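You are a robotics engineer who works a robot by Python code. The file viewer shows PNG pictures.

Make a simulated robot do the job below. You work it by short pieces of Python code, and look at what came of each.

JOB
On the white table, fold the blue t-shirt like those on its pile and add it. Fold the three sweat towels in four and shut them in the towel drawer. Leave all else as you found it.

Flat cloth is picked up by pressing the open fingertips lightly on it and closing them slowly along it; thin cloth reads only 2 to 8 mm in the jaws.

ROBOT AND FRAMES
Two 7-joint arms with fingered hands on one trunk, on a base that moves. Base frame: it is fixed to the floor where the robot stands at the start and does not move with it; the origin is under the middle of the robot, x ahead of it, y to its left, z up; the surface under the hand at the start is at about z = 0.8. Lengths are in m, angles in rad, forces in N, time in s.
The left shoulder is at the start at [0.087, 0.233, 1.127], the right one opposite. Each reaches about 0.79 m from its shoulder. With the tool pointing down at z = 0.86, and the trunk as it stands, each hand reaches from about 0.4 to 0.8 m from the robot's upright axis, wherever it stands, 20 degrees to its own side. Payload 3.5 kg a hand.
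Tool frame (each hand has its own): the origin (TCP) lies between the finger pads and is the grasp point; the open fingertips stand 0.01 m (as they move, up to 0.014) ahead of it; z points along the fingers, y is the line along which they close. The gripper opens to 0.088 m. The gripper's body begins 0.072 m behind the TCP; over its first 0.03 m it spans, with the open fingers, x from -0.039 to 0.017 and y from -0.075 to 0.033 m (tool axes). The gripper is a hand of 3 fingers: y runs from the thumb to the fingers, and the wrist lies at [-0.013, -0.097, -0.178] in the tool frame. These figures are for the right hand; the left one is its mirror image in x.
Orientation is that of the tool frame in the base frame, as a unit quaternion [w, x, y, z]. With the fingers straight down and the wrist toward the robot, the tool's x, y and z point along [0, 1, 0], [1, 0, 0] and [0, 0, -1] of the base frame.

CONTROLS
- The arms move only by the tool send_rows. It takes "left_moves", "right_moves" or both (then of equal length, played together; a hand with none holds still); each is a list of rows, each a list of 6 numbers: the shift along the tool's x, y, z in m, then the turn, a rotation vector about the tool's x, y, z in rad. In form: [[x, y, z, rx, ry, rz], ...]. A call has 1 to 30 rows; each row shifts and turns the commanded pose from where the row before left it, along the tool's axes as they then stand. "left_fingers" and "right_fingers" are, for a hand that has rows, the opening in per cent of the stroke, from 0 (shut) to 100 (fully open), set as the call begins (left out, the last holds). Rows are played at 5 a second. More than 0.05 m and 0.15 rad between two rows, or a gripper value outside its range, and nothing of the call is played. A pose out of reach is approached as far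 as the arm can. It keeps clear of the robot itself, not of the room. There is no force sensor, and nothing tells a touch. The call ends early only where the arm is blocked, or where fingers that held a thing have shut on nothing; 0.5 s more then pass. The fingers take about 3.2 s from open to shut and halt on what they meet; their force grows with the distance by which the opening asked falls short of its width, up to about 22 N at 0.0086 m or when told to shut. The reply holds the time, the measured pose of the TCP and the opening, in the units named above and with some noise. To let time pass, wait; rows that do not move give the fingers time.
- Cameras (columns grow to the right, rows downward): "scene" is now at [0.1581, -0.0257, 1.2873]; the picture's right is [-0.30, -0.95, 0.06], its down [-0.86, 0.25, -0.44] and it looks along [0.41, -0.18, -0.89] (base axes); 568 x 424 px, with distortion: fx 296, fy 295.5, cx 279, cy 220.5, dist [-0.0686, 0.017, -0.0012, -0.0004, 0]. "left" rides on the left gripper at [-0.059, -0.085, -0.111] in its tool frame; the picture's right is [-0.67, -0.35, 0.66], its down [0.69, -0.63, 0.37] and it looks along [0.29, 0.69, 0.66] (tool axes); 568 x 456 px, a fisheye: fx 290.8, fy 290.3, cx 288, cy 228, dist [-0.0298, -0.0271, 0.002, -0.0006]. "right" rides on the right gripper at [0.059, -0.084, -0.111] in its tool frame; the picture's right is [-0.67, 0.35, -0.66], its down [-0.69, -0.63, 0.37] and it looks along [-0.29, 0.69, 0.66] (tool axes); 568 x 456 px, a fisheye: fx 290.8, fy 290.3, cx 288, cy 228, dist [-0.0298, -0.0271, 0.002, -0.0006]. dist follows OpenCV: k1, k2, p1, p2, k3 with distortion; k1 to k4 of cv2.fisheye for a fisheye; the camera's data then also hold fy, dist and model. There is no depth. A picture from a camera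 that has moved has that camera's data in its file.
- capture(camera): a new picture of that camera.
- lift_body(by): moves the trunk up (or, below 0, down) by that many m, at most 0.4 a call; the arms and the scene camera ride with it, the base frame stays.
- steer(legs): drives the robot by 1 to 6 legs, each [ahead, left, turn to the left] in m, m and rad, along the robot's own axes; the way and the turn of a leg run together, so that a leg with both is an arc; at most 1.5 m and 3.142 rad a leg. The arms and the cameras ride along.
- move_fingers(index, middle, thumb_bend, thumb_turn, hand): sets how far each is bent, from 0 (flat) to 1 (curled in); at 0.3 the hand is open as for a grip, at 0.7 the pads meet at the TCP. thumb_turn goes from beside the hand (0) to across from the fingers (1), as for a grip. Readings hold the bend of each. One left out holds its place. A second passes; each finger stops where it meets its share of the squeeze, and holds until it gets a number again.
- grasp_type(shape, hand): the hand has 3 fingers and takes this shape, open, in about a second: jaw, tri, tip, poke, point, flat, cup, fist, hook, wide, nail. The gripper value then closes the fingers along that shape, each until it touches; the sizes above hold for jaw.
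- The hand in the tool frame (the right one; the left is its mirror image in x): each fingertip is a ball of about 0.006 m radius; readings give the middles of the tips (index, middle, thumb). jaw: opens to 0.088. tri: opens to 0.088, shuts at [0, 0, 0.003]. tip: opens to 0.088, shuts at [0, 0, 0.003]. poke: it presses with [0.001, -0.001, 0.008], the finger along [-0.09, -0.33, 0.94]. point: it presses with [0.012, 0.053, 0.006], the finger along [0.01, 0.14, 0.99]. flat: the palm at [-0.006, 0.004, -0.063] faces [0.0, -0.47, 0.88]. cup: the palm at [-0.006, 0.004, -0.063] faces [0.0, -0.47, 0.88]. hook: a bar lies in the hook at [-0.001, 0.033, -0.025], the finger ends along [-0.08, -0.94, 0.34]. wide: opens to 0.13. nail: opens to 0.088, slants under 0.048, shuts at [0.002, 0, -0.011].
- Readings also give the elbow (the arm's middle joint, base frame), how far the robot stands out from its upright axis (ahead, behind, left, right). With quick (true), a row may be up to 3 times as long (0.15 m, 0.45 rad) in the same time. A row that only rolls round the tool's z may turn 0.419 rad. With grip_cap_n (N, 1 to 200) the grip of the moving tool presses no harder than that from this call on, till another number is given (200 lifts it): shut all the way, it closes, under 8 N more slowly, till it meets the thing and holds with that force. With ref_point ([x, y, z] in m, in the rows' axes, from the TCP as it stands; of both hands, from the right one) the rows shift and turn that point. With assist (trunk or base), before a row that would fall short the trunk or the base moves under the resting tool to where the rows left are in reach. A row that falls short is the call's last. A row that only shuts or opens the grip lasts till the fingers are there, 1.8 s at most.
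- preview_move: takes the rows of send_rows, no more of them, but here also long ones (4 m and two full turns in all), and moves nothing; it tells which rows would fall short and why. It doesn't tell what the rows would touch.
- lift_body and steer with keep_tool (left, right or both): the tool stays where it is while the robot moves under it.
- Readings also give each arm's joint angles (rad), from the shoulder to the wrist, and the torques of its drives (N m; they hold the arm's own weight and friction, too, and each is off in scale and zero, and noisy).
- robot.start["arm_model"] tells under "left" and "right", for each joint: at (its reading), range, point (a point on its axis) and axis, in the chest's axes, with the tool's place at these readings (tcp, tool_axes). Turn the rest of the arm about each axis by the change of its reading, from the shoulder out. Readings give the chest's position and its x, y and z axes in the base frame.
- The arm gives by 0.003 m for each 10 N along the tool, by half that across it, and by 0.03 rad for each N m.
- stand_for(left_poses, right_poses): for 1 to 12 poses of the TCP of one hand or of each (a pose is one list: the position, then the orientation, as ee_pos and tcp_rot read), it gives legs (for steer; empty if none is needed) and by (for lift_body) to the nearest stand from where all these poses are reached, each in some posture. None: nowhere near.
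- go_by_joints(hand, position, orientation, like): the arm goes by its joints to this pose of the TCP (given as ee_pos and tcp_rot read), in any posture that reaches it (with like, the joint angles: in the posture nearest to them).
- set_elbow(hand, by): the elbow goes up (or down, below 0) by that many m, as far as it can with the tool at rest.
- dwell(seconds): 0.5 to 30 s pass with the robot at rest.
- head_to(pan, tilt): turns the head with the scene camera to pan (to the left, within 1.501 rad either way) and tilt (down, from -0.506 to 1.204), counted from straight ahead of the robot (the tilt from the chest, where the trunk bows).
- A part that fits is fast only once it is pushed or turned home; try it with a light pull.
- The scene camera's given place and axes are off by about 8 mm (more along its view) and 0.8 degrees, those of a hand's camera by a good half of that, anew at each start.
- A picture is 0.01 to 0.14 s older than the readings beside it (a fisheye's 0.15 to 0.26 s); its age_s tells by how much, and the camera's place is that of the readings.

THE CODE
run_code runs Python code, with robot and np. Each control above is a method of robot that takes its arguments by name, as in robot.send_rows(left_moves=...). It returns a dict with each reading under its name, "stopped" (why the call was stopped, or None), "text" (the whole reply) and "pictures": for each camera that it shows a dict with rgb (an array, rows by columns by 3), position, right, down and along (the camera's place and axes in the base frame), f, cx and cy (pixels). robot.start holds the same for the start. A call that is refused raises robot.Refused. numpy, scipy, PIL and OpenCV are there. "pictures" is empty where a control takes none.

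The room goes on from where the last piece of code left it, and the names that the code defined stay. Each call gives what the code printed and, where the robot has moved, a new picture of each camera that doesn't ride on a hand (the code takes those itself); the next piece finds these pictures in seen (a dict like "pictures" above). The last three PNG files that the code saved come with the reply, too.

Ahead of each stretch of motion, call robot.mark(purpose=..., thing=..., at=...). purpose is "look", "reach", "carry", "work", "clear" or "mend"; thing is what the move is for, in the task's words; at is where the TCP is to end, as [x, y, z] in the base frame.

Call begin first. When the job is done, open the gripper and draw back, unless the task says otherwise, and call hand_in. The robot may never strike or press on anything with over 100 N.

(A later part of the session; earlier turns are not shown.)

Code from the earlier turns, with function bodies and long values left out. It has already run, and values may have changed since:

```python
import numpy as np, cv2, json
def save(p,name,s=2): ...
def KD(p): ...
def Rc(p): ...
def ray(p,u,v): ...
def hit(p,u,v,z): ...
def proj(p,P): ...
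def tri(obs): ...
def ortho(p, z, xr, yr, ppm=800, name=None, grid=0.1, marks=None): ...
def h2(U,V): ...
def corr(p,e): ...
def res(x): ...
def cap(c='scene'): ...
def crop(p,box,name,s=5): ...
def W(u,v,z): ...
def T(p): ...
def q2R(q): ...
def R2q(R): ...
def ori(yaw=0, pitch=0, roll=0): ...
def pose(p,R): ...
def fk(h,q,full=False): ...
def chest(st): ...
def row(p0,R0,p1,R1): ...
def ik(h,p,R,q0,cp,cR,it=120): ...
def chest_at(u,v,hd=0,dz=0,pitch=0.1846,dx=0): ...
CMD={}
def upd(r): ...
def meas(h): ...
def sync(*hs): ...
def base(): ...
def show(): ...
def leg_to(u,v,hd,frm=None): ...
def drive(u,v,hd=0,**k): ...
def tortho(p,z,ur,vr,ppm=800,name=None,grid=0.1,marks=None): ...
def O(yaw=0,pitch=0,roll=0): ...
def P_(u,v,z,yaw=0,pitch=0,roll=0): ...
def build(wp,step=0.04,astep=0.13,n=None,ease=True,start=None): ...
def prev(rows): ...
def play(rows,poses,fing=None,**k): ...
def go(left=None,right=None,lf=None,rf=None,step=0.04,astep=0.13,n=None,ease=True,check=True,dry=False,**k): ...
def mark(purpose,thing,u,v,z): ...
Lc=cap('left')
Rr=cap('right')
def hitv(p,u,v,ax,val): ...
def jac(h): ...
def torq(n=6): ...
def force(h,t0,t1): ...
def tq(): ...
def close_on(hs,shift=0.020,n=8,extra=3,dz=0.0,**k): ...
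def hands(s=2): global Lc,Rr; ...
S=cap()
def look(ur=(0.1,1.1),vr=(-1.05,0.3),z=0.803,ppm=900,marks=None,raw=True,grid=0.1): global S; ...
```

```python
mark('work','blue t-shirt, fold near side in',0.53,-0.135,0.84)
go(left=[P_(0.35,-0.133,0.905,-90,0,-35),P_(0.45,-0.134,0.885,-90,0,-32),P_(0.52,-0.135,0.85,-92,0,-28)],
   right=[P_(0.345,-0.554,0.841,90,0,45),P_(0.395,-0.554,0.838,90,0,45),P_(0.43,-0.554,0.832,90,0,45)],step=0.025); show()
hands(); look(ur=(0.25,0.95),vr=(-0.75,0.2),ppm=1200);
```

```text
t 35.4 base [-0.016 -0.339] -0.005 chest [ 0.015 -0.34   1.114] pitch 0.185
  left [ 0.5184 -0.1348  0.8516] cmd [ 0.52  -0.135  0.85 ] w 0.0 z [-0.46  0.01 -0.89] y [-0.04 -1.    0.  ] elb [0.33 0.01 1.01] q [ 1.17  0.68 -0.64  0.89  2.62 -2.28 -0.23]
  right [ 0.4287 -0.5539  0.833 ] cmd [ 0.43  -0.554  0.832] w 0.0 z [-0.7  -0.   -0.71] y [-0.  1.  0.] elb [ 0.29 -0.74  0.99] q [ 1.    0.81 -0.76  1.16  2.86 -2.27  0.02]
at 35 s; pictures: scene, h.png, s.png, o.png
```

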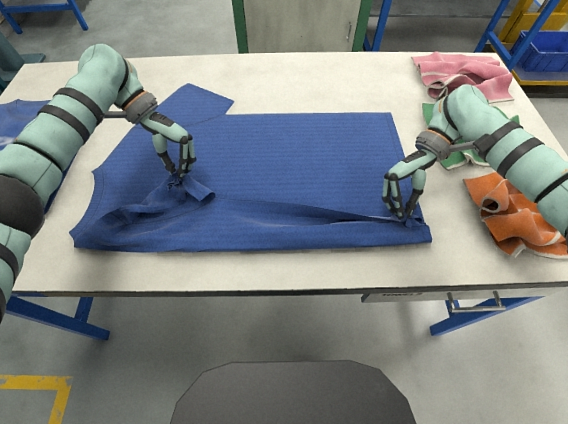

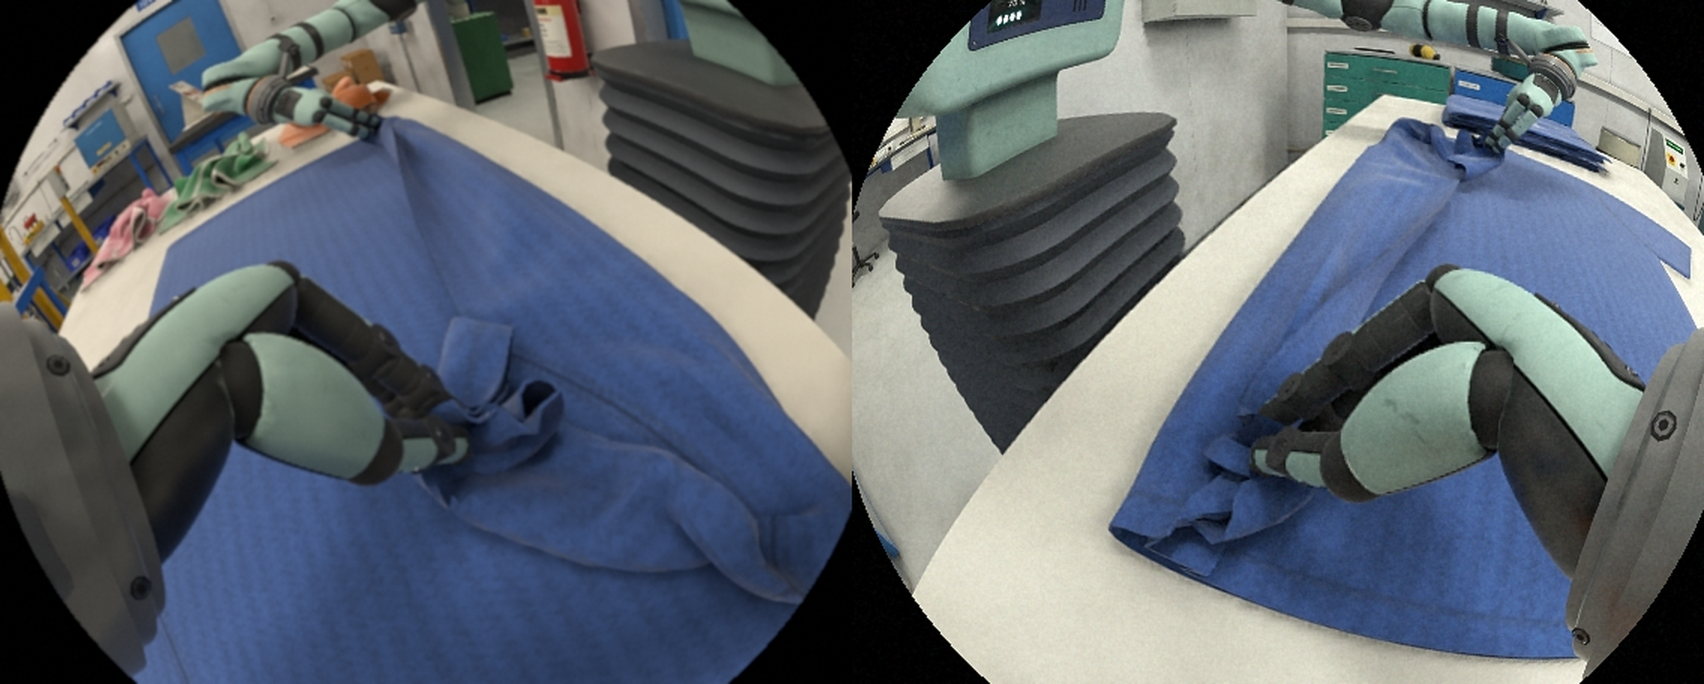

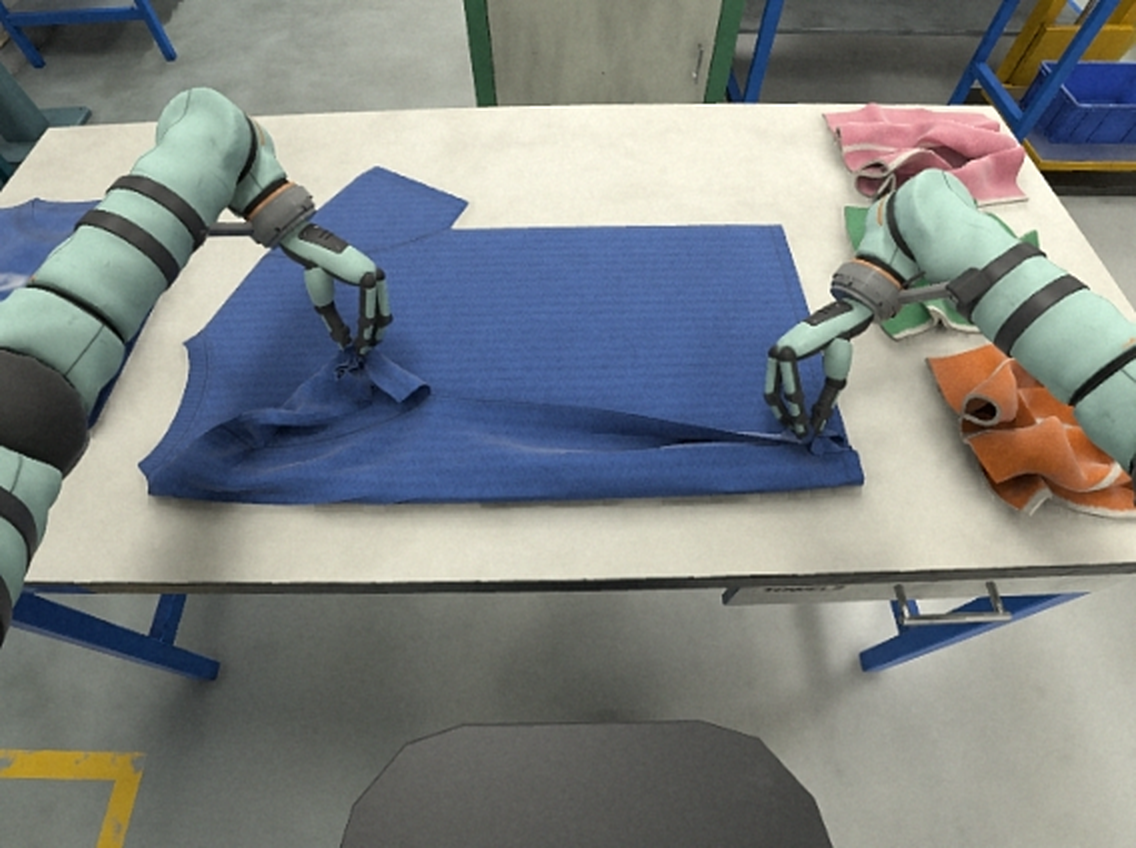

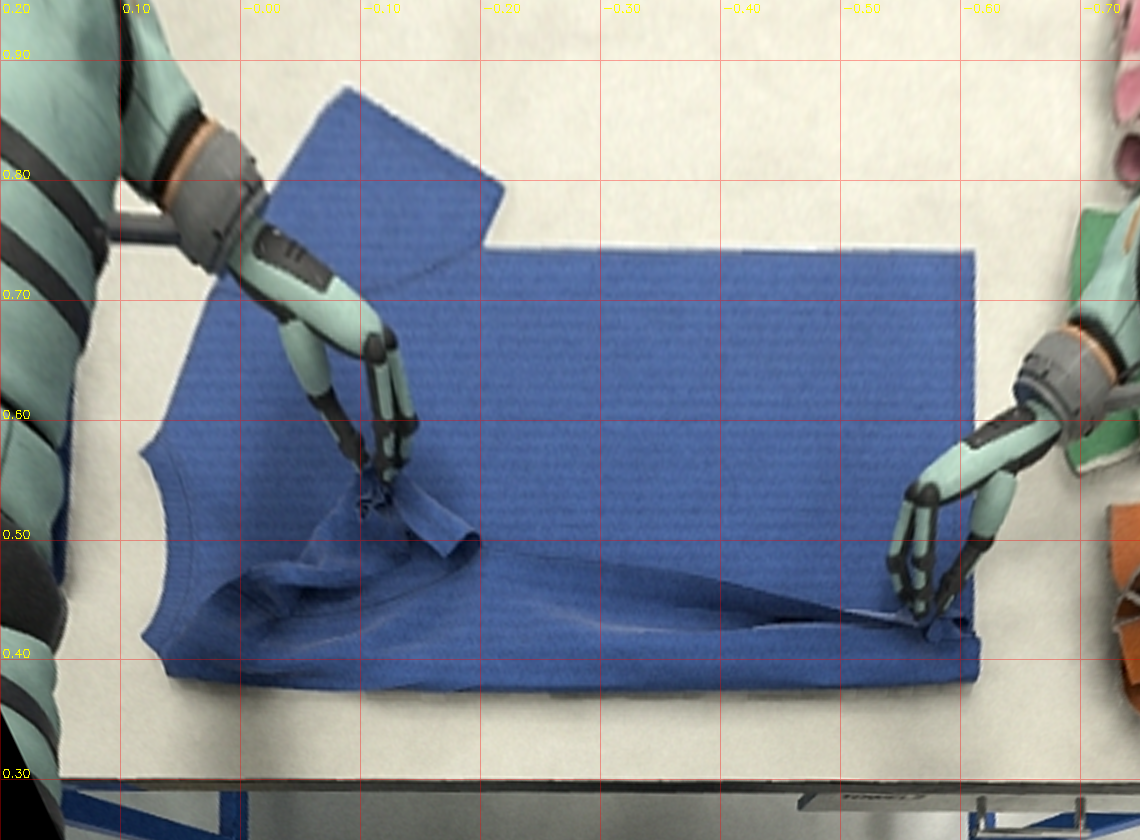

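```python
for rl,rr in((20,40),(15,35),(10,30),(5,25)):
    if go(left=[P_(0.568,-0.135,0.832,-95,0,-rl)],right=[P_(0.478,-0.556,0.826,90,0,rr)],dry=True): break
print(rl,rr)
go(left=[P_(0.568,-0.135,0.832,-95,0,-rl)],right=[P_(0.478,-0.556,0.826,90,0,rr)],step=0.015); show()
hands(); look(ur=(0.25,0.95),vr=(-0.75,0.2),ppm=1200);
```

```text
2 every row is in reach
20 40
t 37.2 base [-0.016 -0.339] -0.005 chest [ 0.016 -0.34   1.114] pitch 0.185
  left [ 0.5681 -0.1345  0.8337] cmd [ 0.568 -0.135  0.832] w 0.0 z [-0.34  0.03 -0.94] y [-0.08 -1.    0.  ] elb [ 0.36 -0.05  1.04] q [ 1.35  0.51 -0.6   0.41  2.39 -2.25 -0.62]
  right [ 0.4762 -0.5554  0.8272] cmd [ 0.478 -0.556  0.826] w 0.0 z [-0.64 -0.   -0.77] y [ 0.  1. -0.] elb [ 0.32 -0.7   1.  ] q [ 1.12  0.7  -0.75  0.88  2.8  -2.34 -0.1 ]
at 37 s; pictures: scene, h.png, s.png, o.png
```

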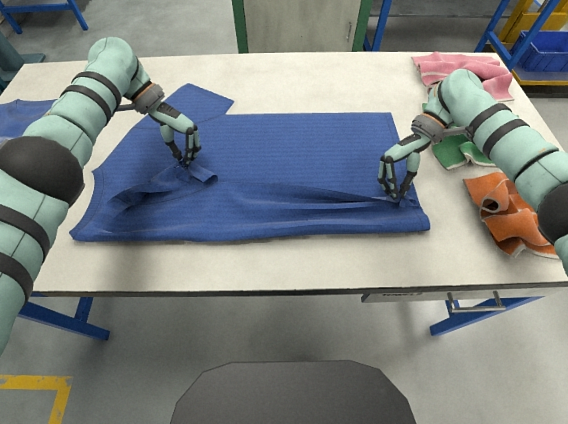

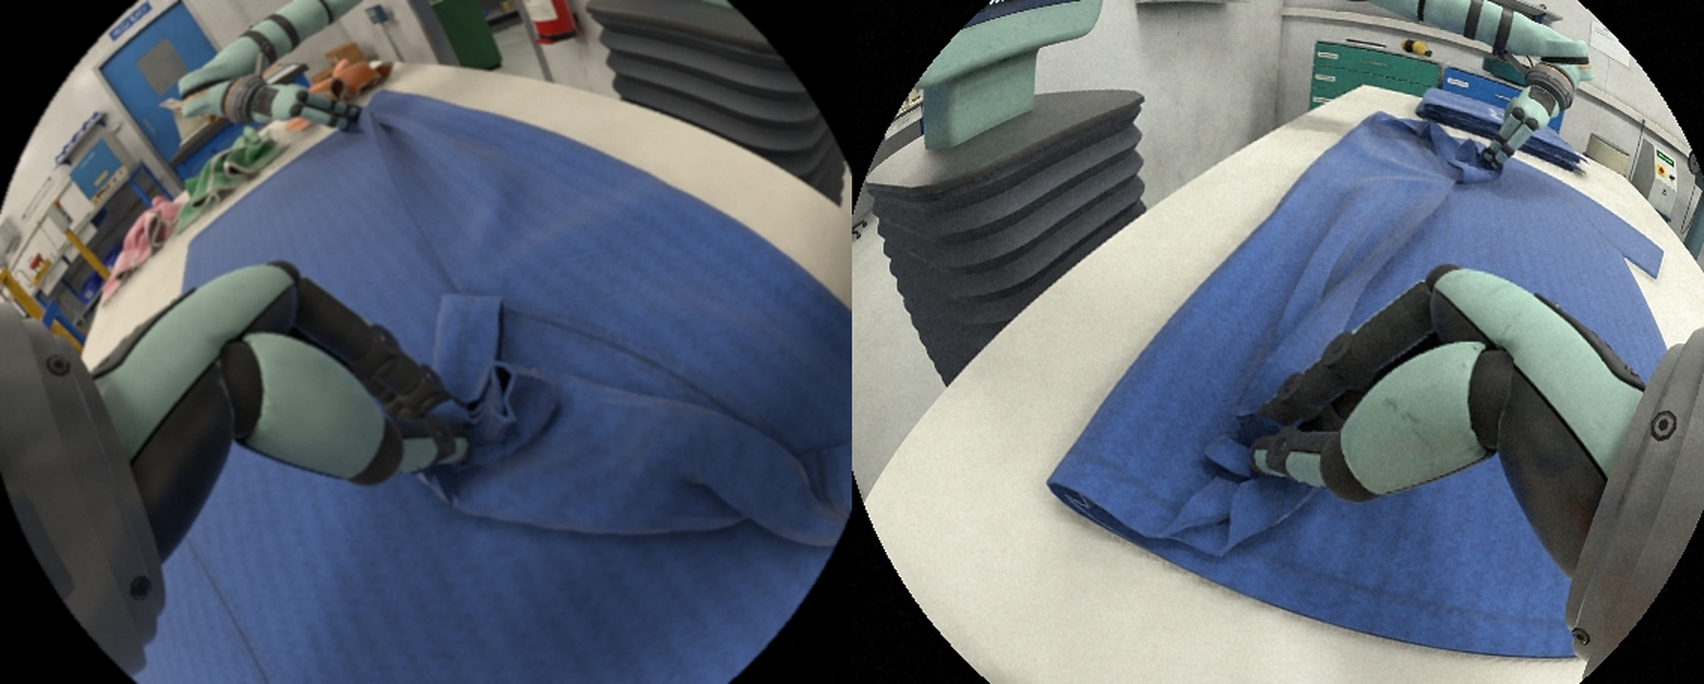

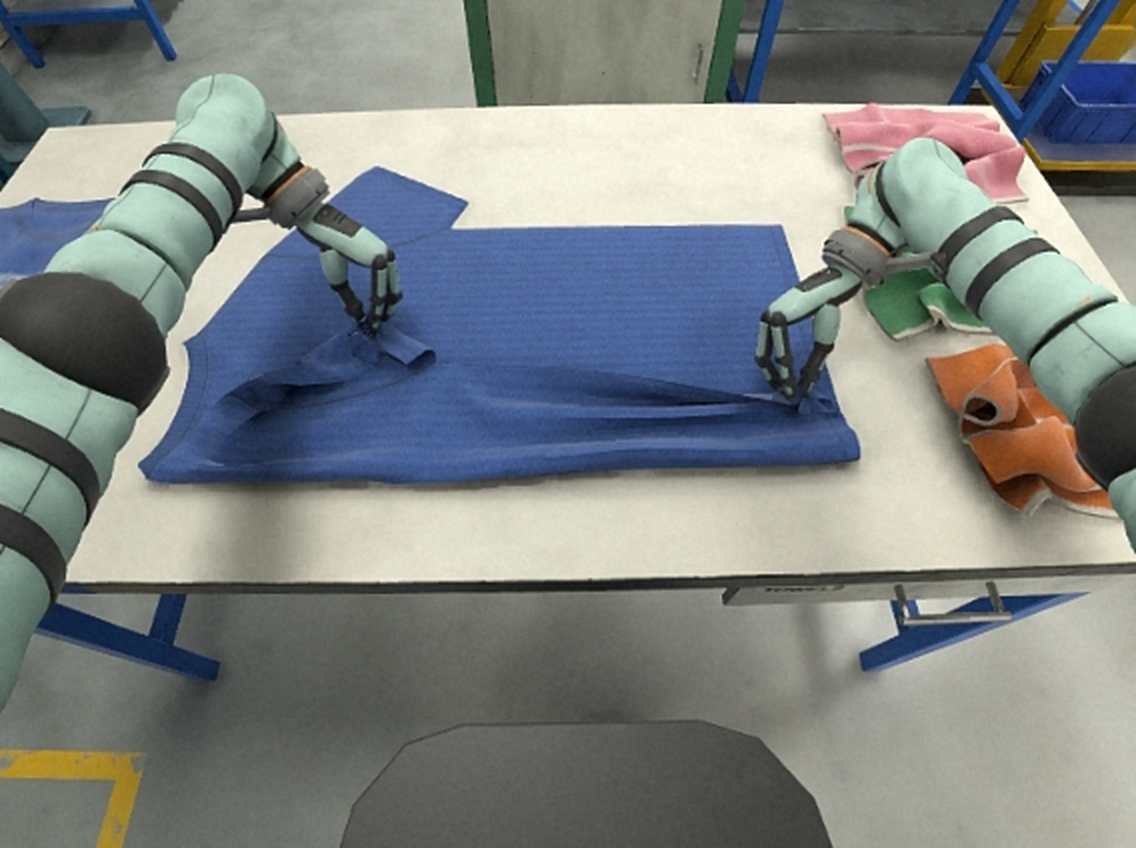

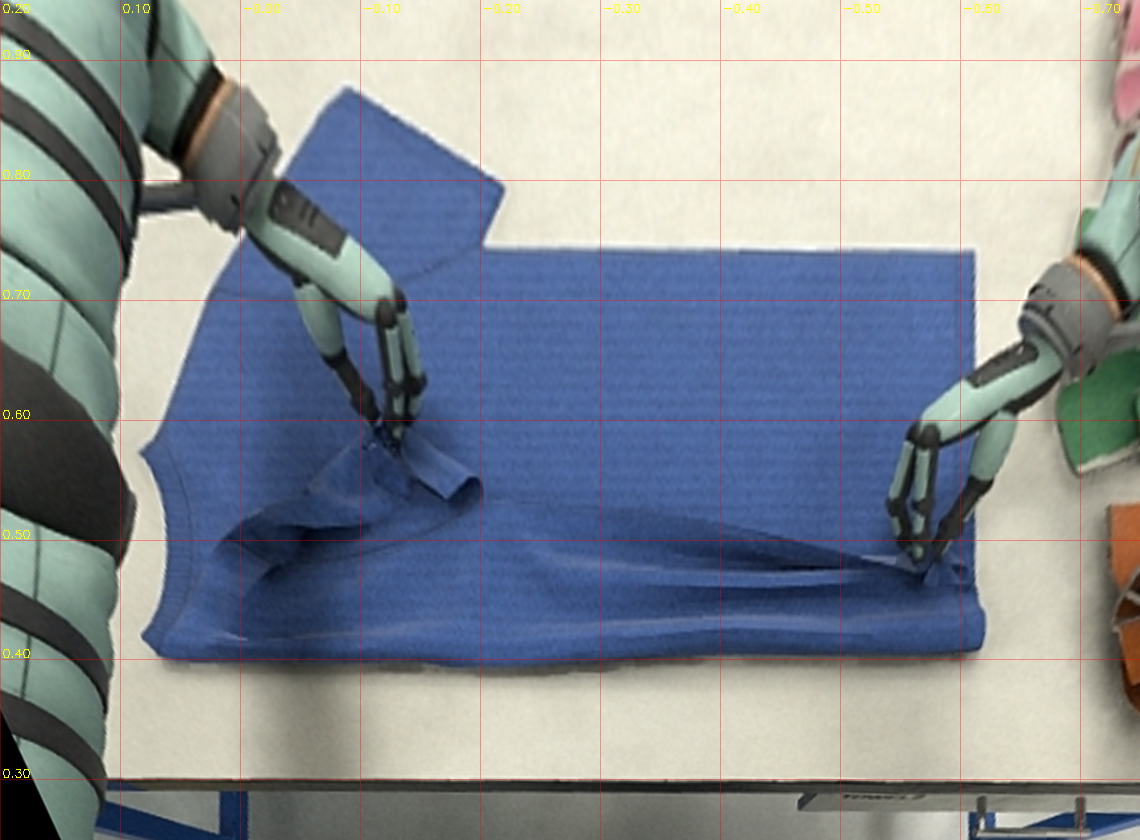

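```python
mark('mend','blue t-shirt, near crease rolled 3 cm too far in',0.228,-0.132,0.89)
go(left=[P_(0.45,-0.134,0.90,-90,0,-32),P_(0.34,-0.133,0.925,-90,0,-35),P_(0.226,-0.131,0.89,-88,0,-35)],
   right=[P_(0.41,-0.555,0.85,90,0,45),P_(0.35,-0.555,0.857,90,0,45),P_(0.282,-0.555,0.841,90,0,45)],step=0.035); show()
look(ur=(0.15,0.95),vr=(-0.75,0.2),ppm=1200,raw=False);
```

```text
t 40.9 base [-0.016 -0.339] -0.005 chest [ 0.014 -0.34   1.113] pitch 0.185
  left [ 0.2244 -0.1311  0.891 ] cmd [ 0.226 -0.131  0.89 ] w 0.0 z [-0.57 -0.02 -0.82] y [ 0.04 -1.    0.  ] elb [0.13 0.17 1.  ] q [ 0.34  1.21 -0.27  2.31  2.59 -1.77  0.13]
  right [ 0.2804 -0.554   0.8424] cmd [ 0.282 -0.555  0.841] w 0.0 z [-0.71 -0.   -0.71] y [ 0.  1. -0.] elb [ 0.18 -0.82  0.96] q [ 0.54  1.02 -0.5   1.9   2.7  -2.03  0.15]
at 41 s; pictures: scene, o.png
```

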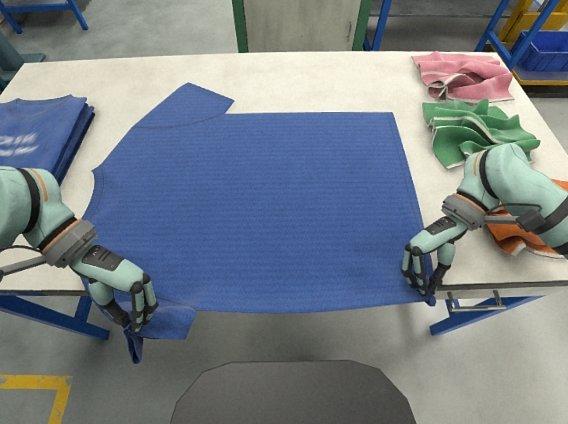

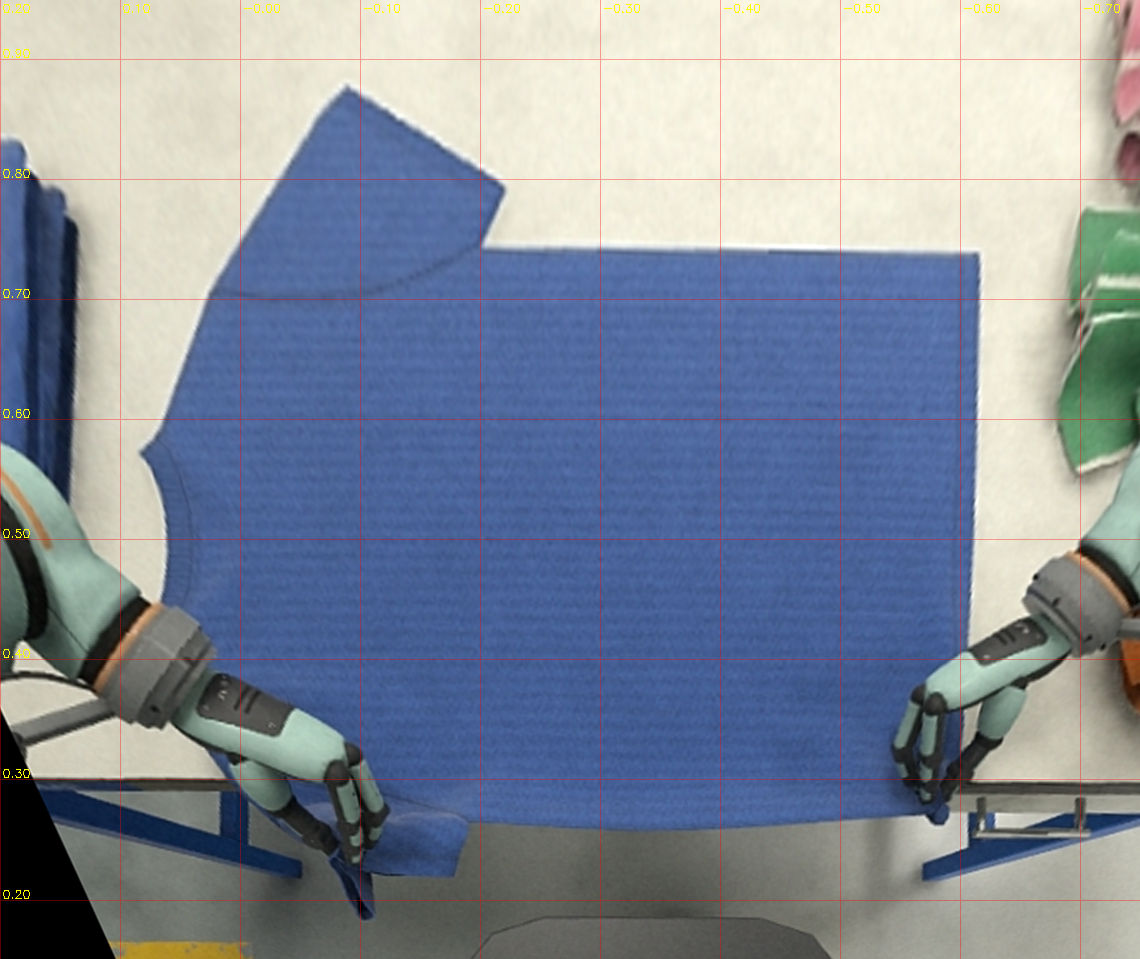

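```python
mark('work','blue t-shirt, fold near side in',0.515,-0.137,0.835)
go(left=[P_(0.35,-0.133,0.905,-90,0,-37),P_(0.45,-0.135,0.88,-90,0,-35),P_(0.515,-0.137,0.838,-93,0,-30)],
   right=[P_(0.34,-0.555,0.841,90,0,46),P_(0.388,-0.556,0.836,90,0,47),P_(0.418,-0.556,0.826,90,0,47)],step=0.025); show()
hands(); look(ur=(0.25,0.95),vr=(-0.75,0.2),ppm=1200);
```

```text
t 45.5 base [-0.016 -0.339] -0.005 chest [ 0.015 -0.34   1.114] pitch 0.185
  left [ 0.5139 -0.1374  0.8397] cmd [ 0.515 -0.137  0.838] w 0.0 z [-0.5   0.03 -0.87] y [-0.05 -1.   -0.  ] elb [0.33 0.01 1.01] q [ 1.18  0.65 -0.66  0.84  2.63 -2.3  -0.24]
  right [ 0.4169 -0.5559  0.8269] cmd [ 0.418 -0.556  0.826] w 0.0 z [-0.73 -0.   -0.68] y [-0.  1. -0.] elb [ 0.28 -0.73  0.96] q [ 0.92  0.75 -0.61  1.18  2.86 -2.42  0.17]
at 45 s; pictures: scene, h.png, s.png, o.png
```

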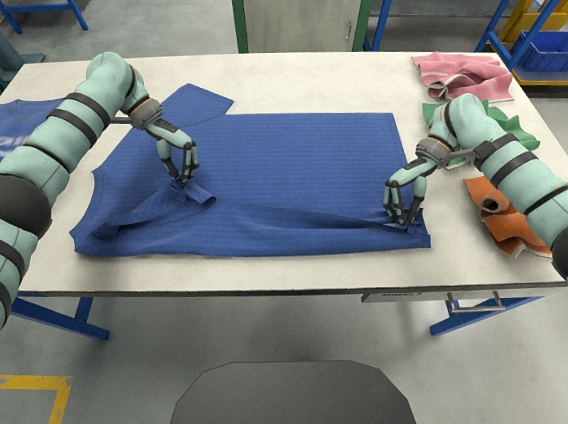

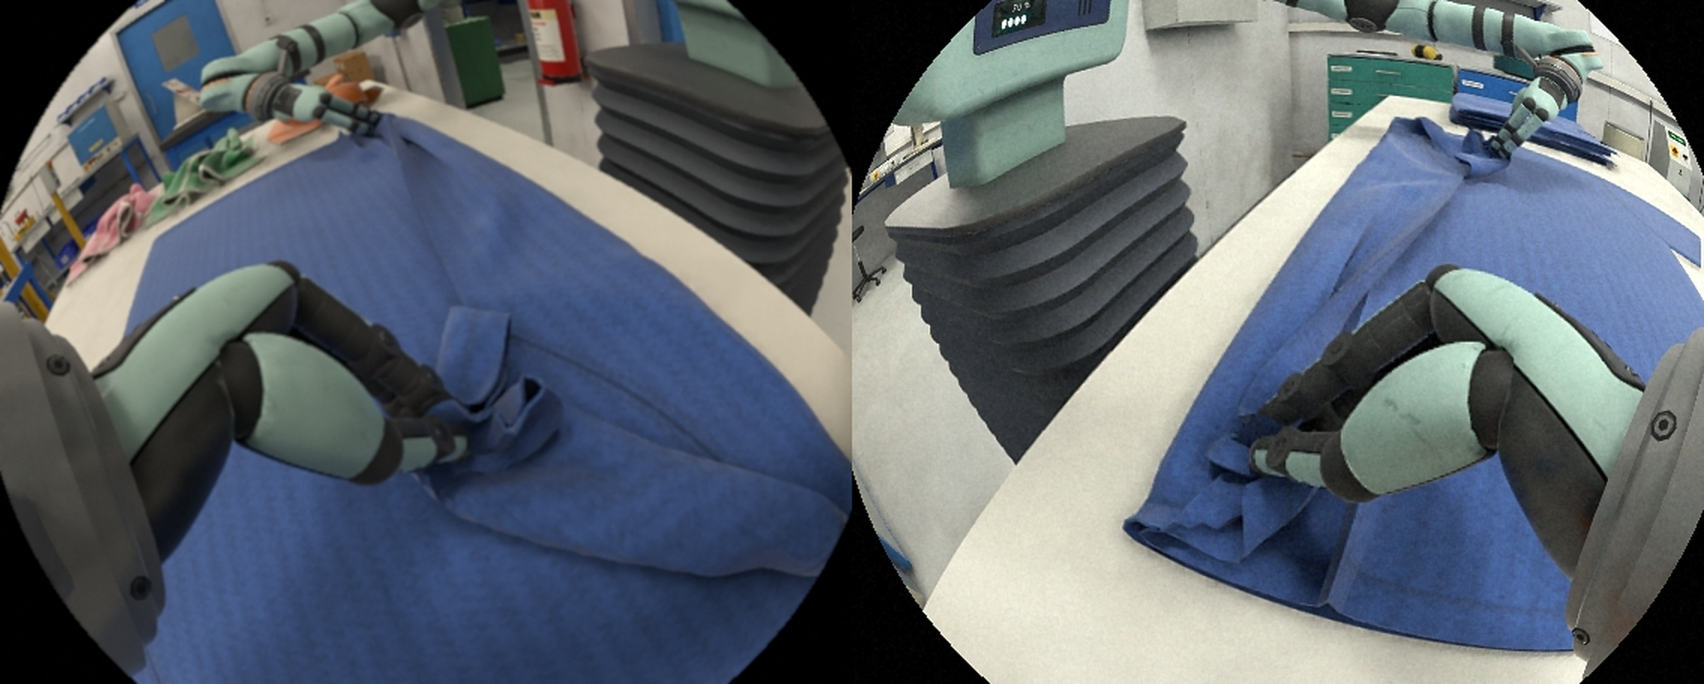

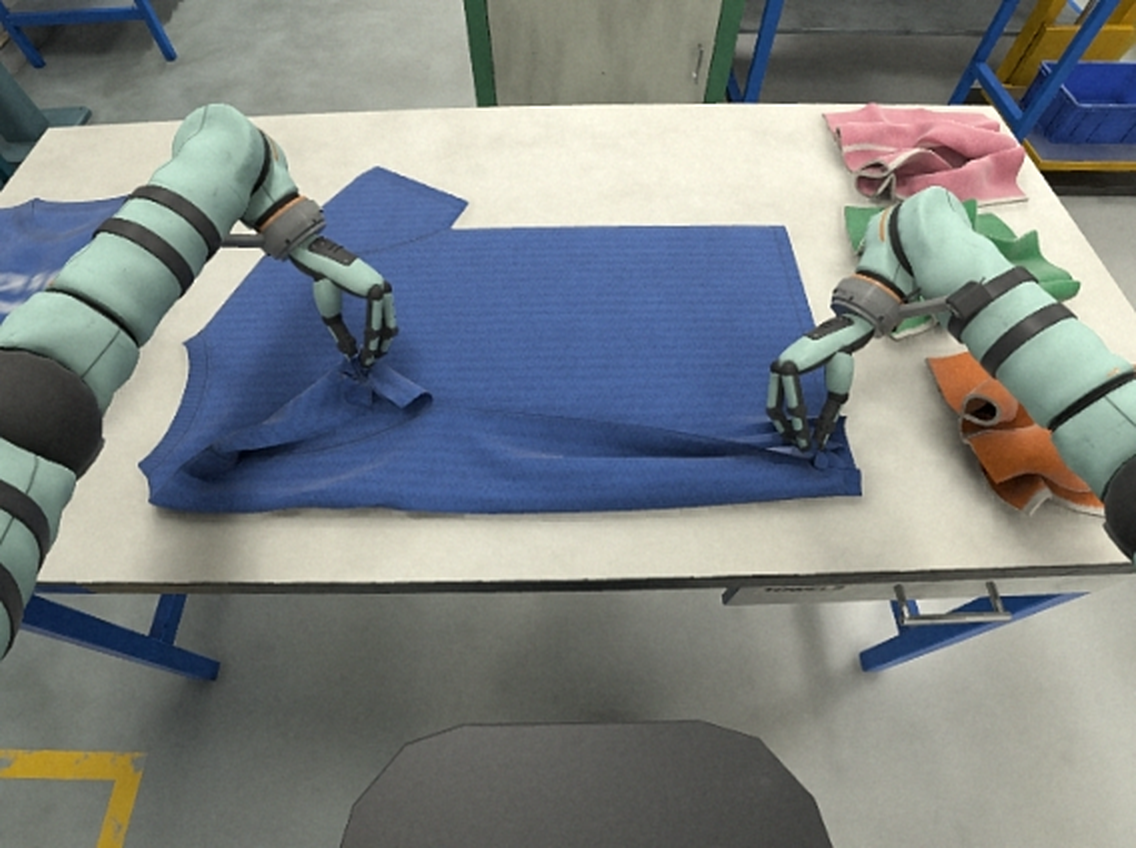

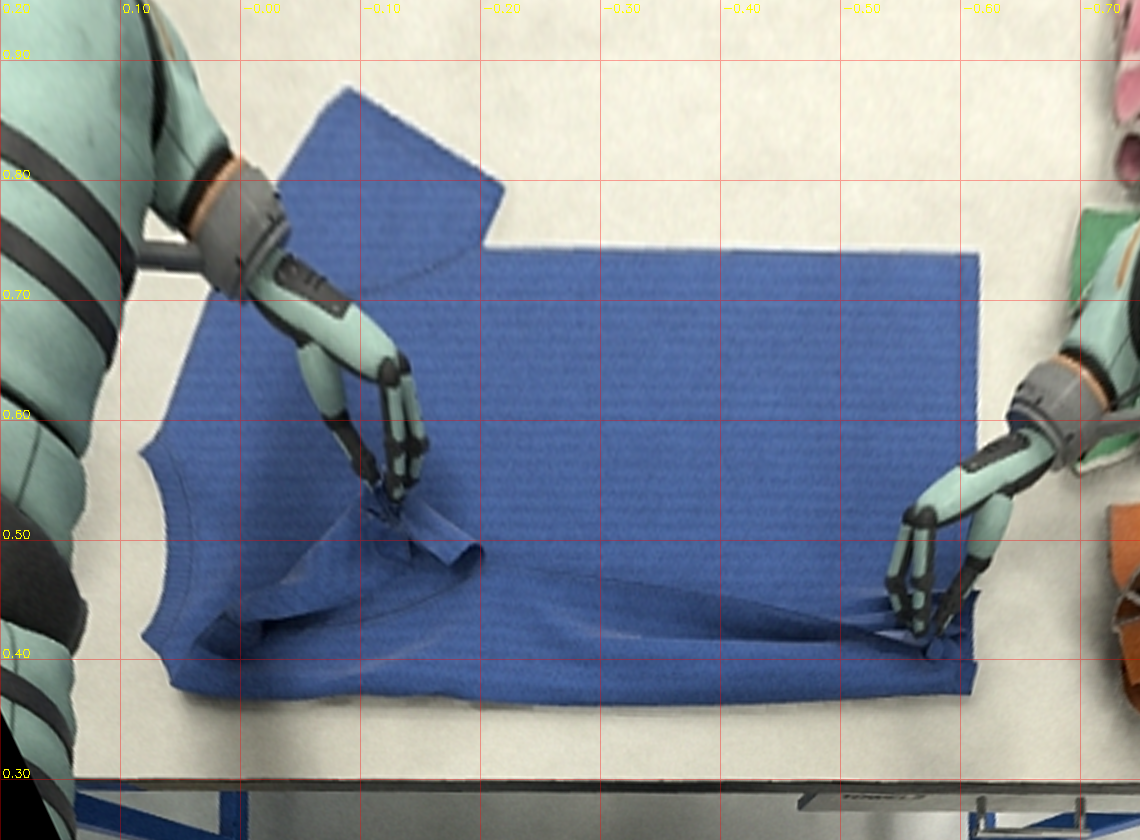

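```python
mark('clear','blue t-shirt, near flap',0.58,-0.13,0.90)
def hold(hs,n,lf=None,rf=None,**k):
    return play({h:[[0.]*6]*n for h in hs},{h:[CMD[h]]*n for h in hs},{h:x for h,x in(('left',lf),('right',rf)) if x is not None},**k)
go(left=[P_(0.525,-0.133,0.838,-93,0,-28)],right=[P_(0.428,-0.562,0.828,90,0,45)],n=5,ease=False,lf=45,rf=45)
hands()
go(left=[P_(0.55,-0.125,0.86,-90,0,-18),P_(0.58,-0.11,0.91,-80,0,5)],right=[P_(0.46,-0.565,0.85,90,0,35),P_(0.52,-0.58,0.90,85,0,0)],step=0.035); show()
look(ur=(0.25,0.95),vr=(-0.75,0.2),ppm=1200);
```

```text
t 49.8 base [-0.016 -0.339] -0.005 chest [ 0.015 -0.34   1.114] pitch 0.185
  left [ 0.578  -0.11    0.9122] cmd [ 0.58 -0.11  0.91] w 0.0394 z [ 0.09  0.02 -1.  ] y [ 0.18 -0.98 -0.  ] elb [0.29 0.07 1.  ] q [ 1.02  0.83 -0.36  1.36  2.06 -1.81 -0.38]
  right [ 0.5189 -0.5794  0.9014] cmd [ 0.52 -0.58  0.9 ] w 0.0392 z [ 0. -0. -1.] y [ 0.09  1.   -0.  ] elb [ 0.27 -0.74  0.96] q [ 0.86  0.72 -0.11  1.52  2.18 -2.19 -0.17]
at 50 s; pictures: scene, h.png, s.png, o.png
```

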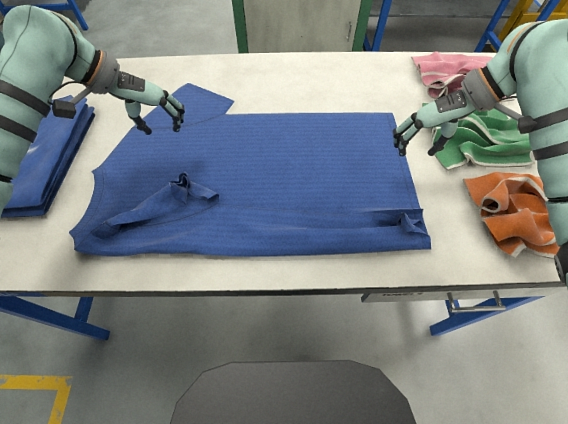

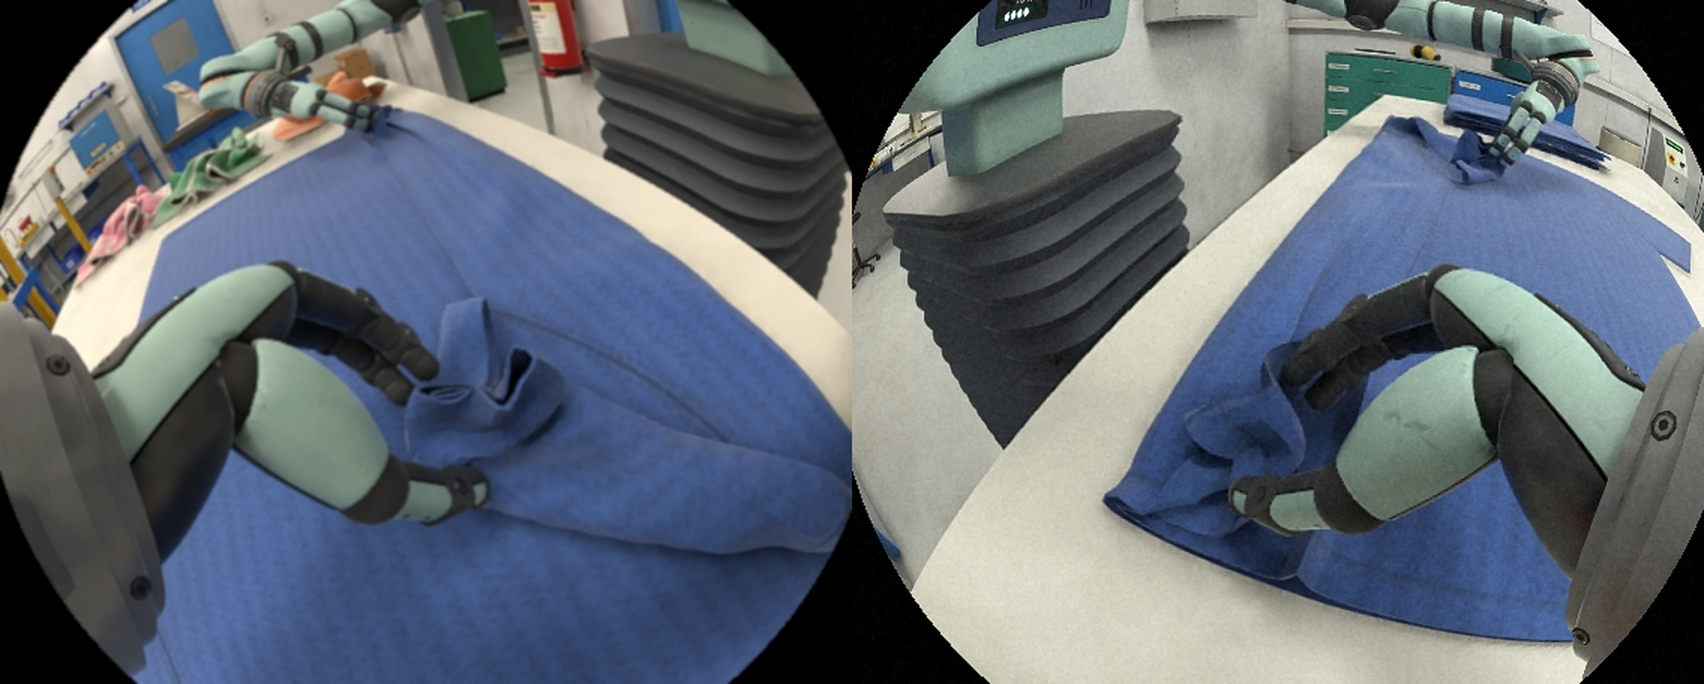

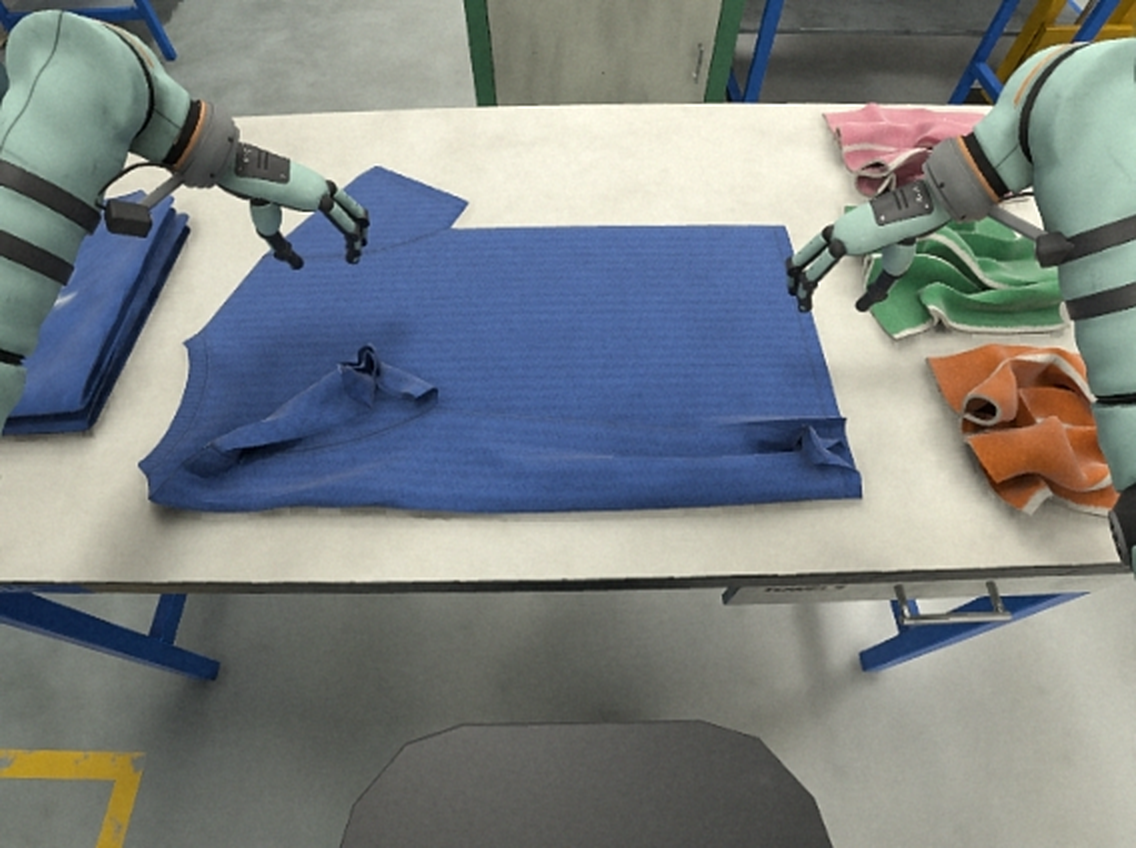

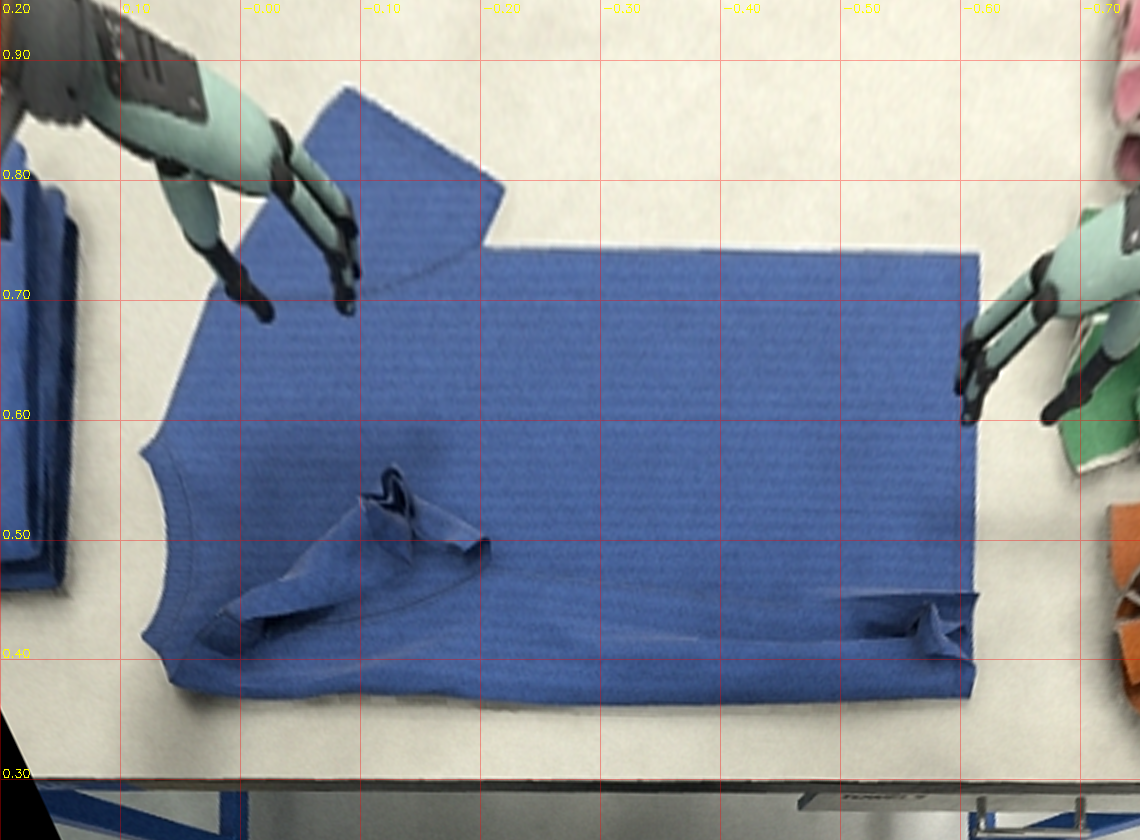

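```python
hands()
tortho(Lc,0.812,(0.33,0.65),(-0.3,0.12),2500,'l.png',0.05)
tortho(Rr,0.81,(0.33,0.55),(-0.68,-0.35),3000,'r.png',0.05);
```

```text
at 50 s; pictures: h.png, l.png, r.png
```

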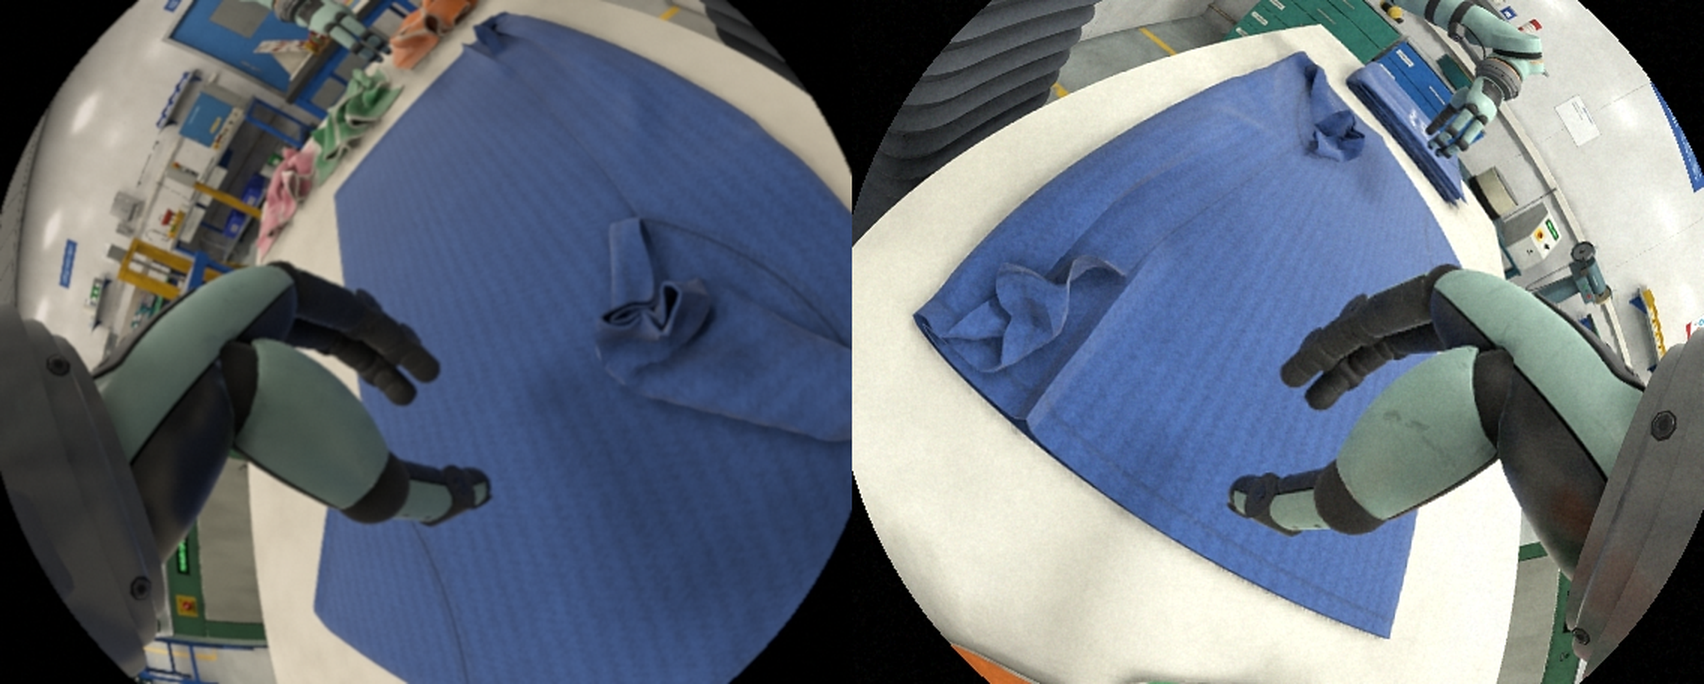

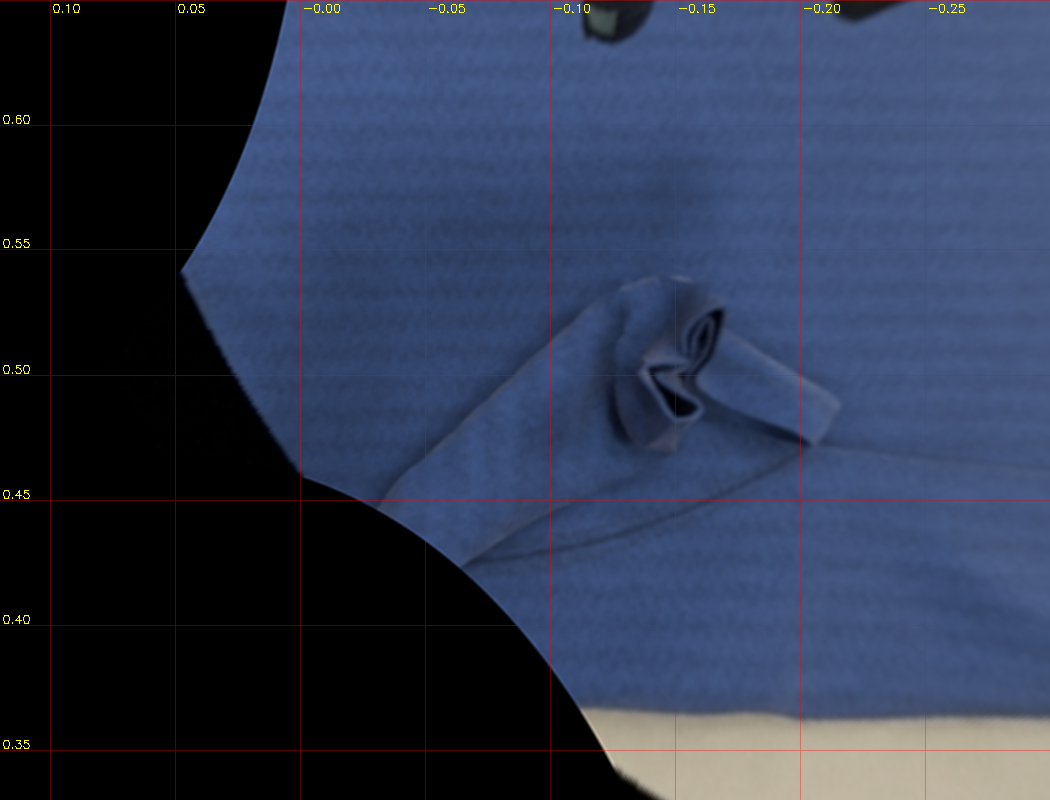

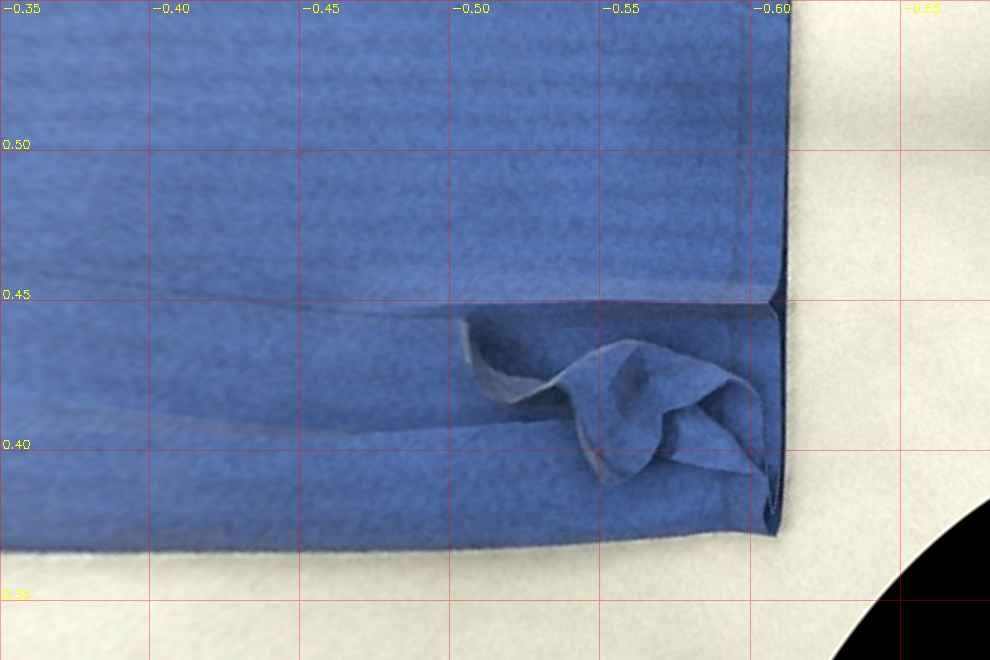

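```python
crop(S,(80,160,240,260),'c1.png',7); crop(Lc,(380,125,568,310),'c2.png',6); crop(Rr,(280,25,370,125),'c3.png',9)
def hh(U_,V_): return ((U_+.5)/1.5-.5,(V_+.5)/1.5-.5)
def hr(U_,V_): return ((U_+.5)/1.5-.5-568,(V_+.5)/1.5-.5)
for a,b in [((367,346),(604,322)),((437,388),(610,224)),((419,400),(641,219)),((372,405),(712,300))]:
    X,e=tri([(S,*h2(*a)),(Lc,*hh(*b))]); print(T(X).round(3),np.round(e,4))
for a,b in [((808,425),(1066,290)),((846,418),(1027,420)),((818,462),(1003,263))]:
    X,e=tri([(S,*h2(*a)),(Rr,*hr(*b))]); print(T(X).round(3),np.round(e,4))
```

```text
[ 0.522 -0.145  0.847] [0.0008 0.0008]
[ 0.489 -0.211  0.819] [0.0009 0.0009]
[ 0.473 -0.196  0.822] [0.0007 0.0007]
[ 0.474 -0.141  0.807] [0.0061 0.0061]
[ 0.427 -0.557  0.84 ] [0.0017 0.0017]
[ 0.449 -0.608  0.815] [0.0016 0.0016]
[ 0.394 -0.563  0.829] [0.0008 0.0008]
at 50 s; pictures: c1.png, c2.png, c3.png
```

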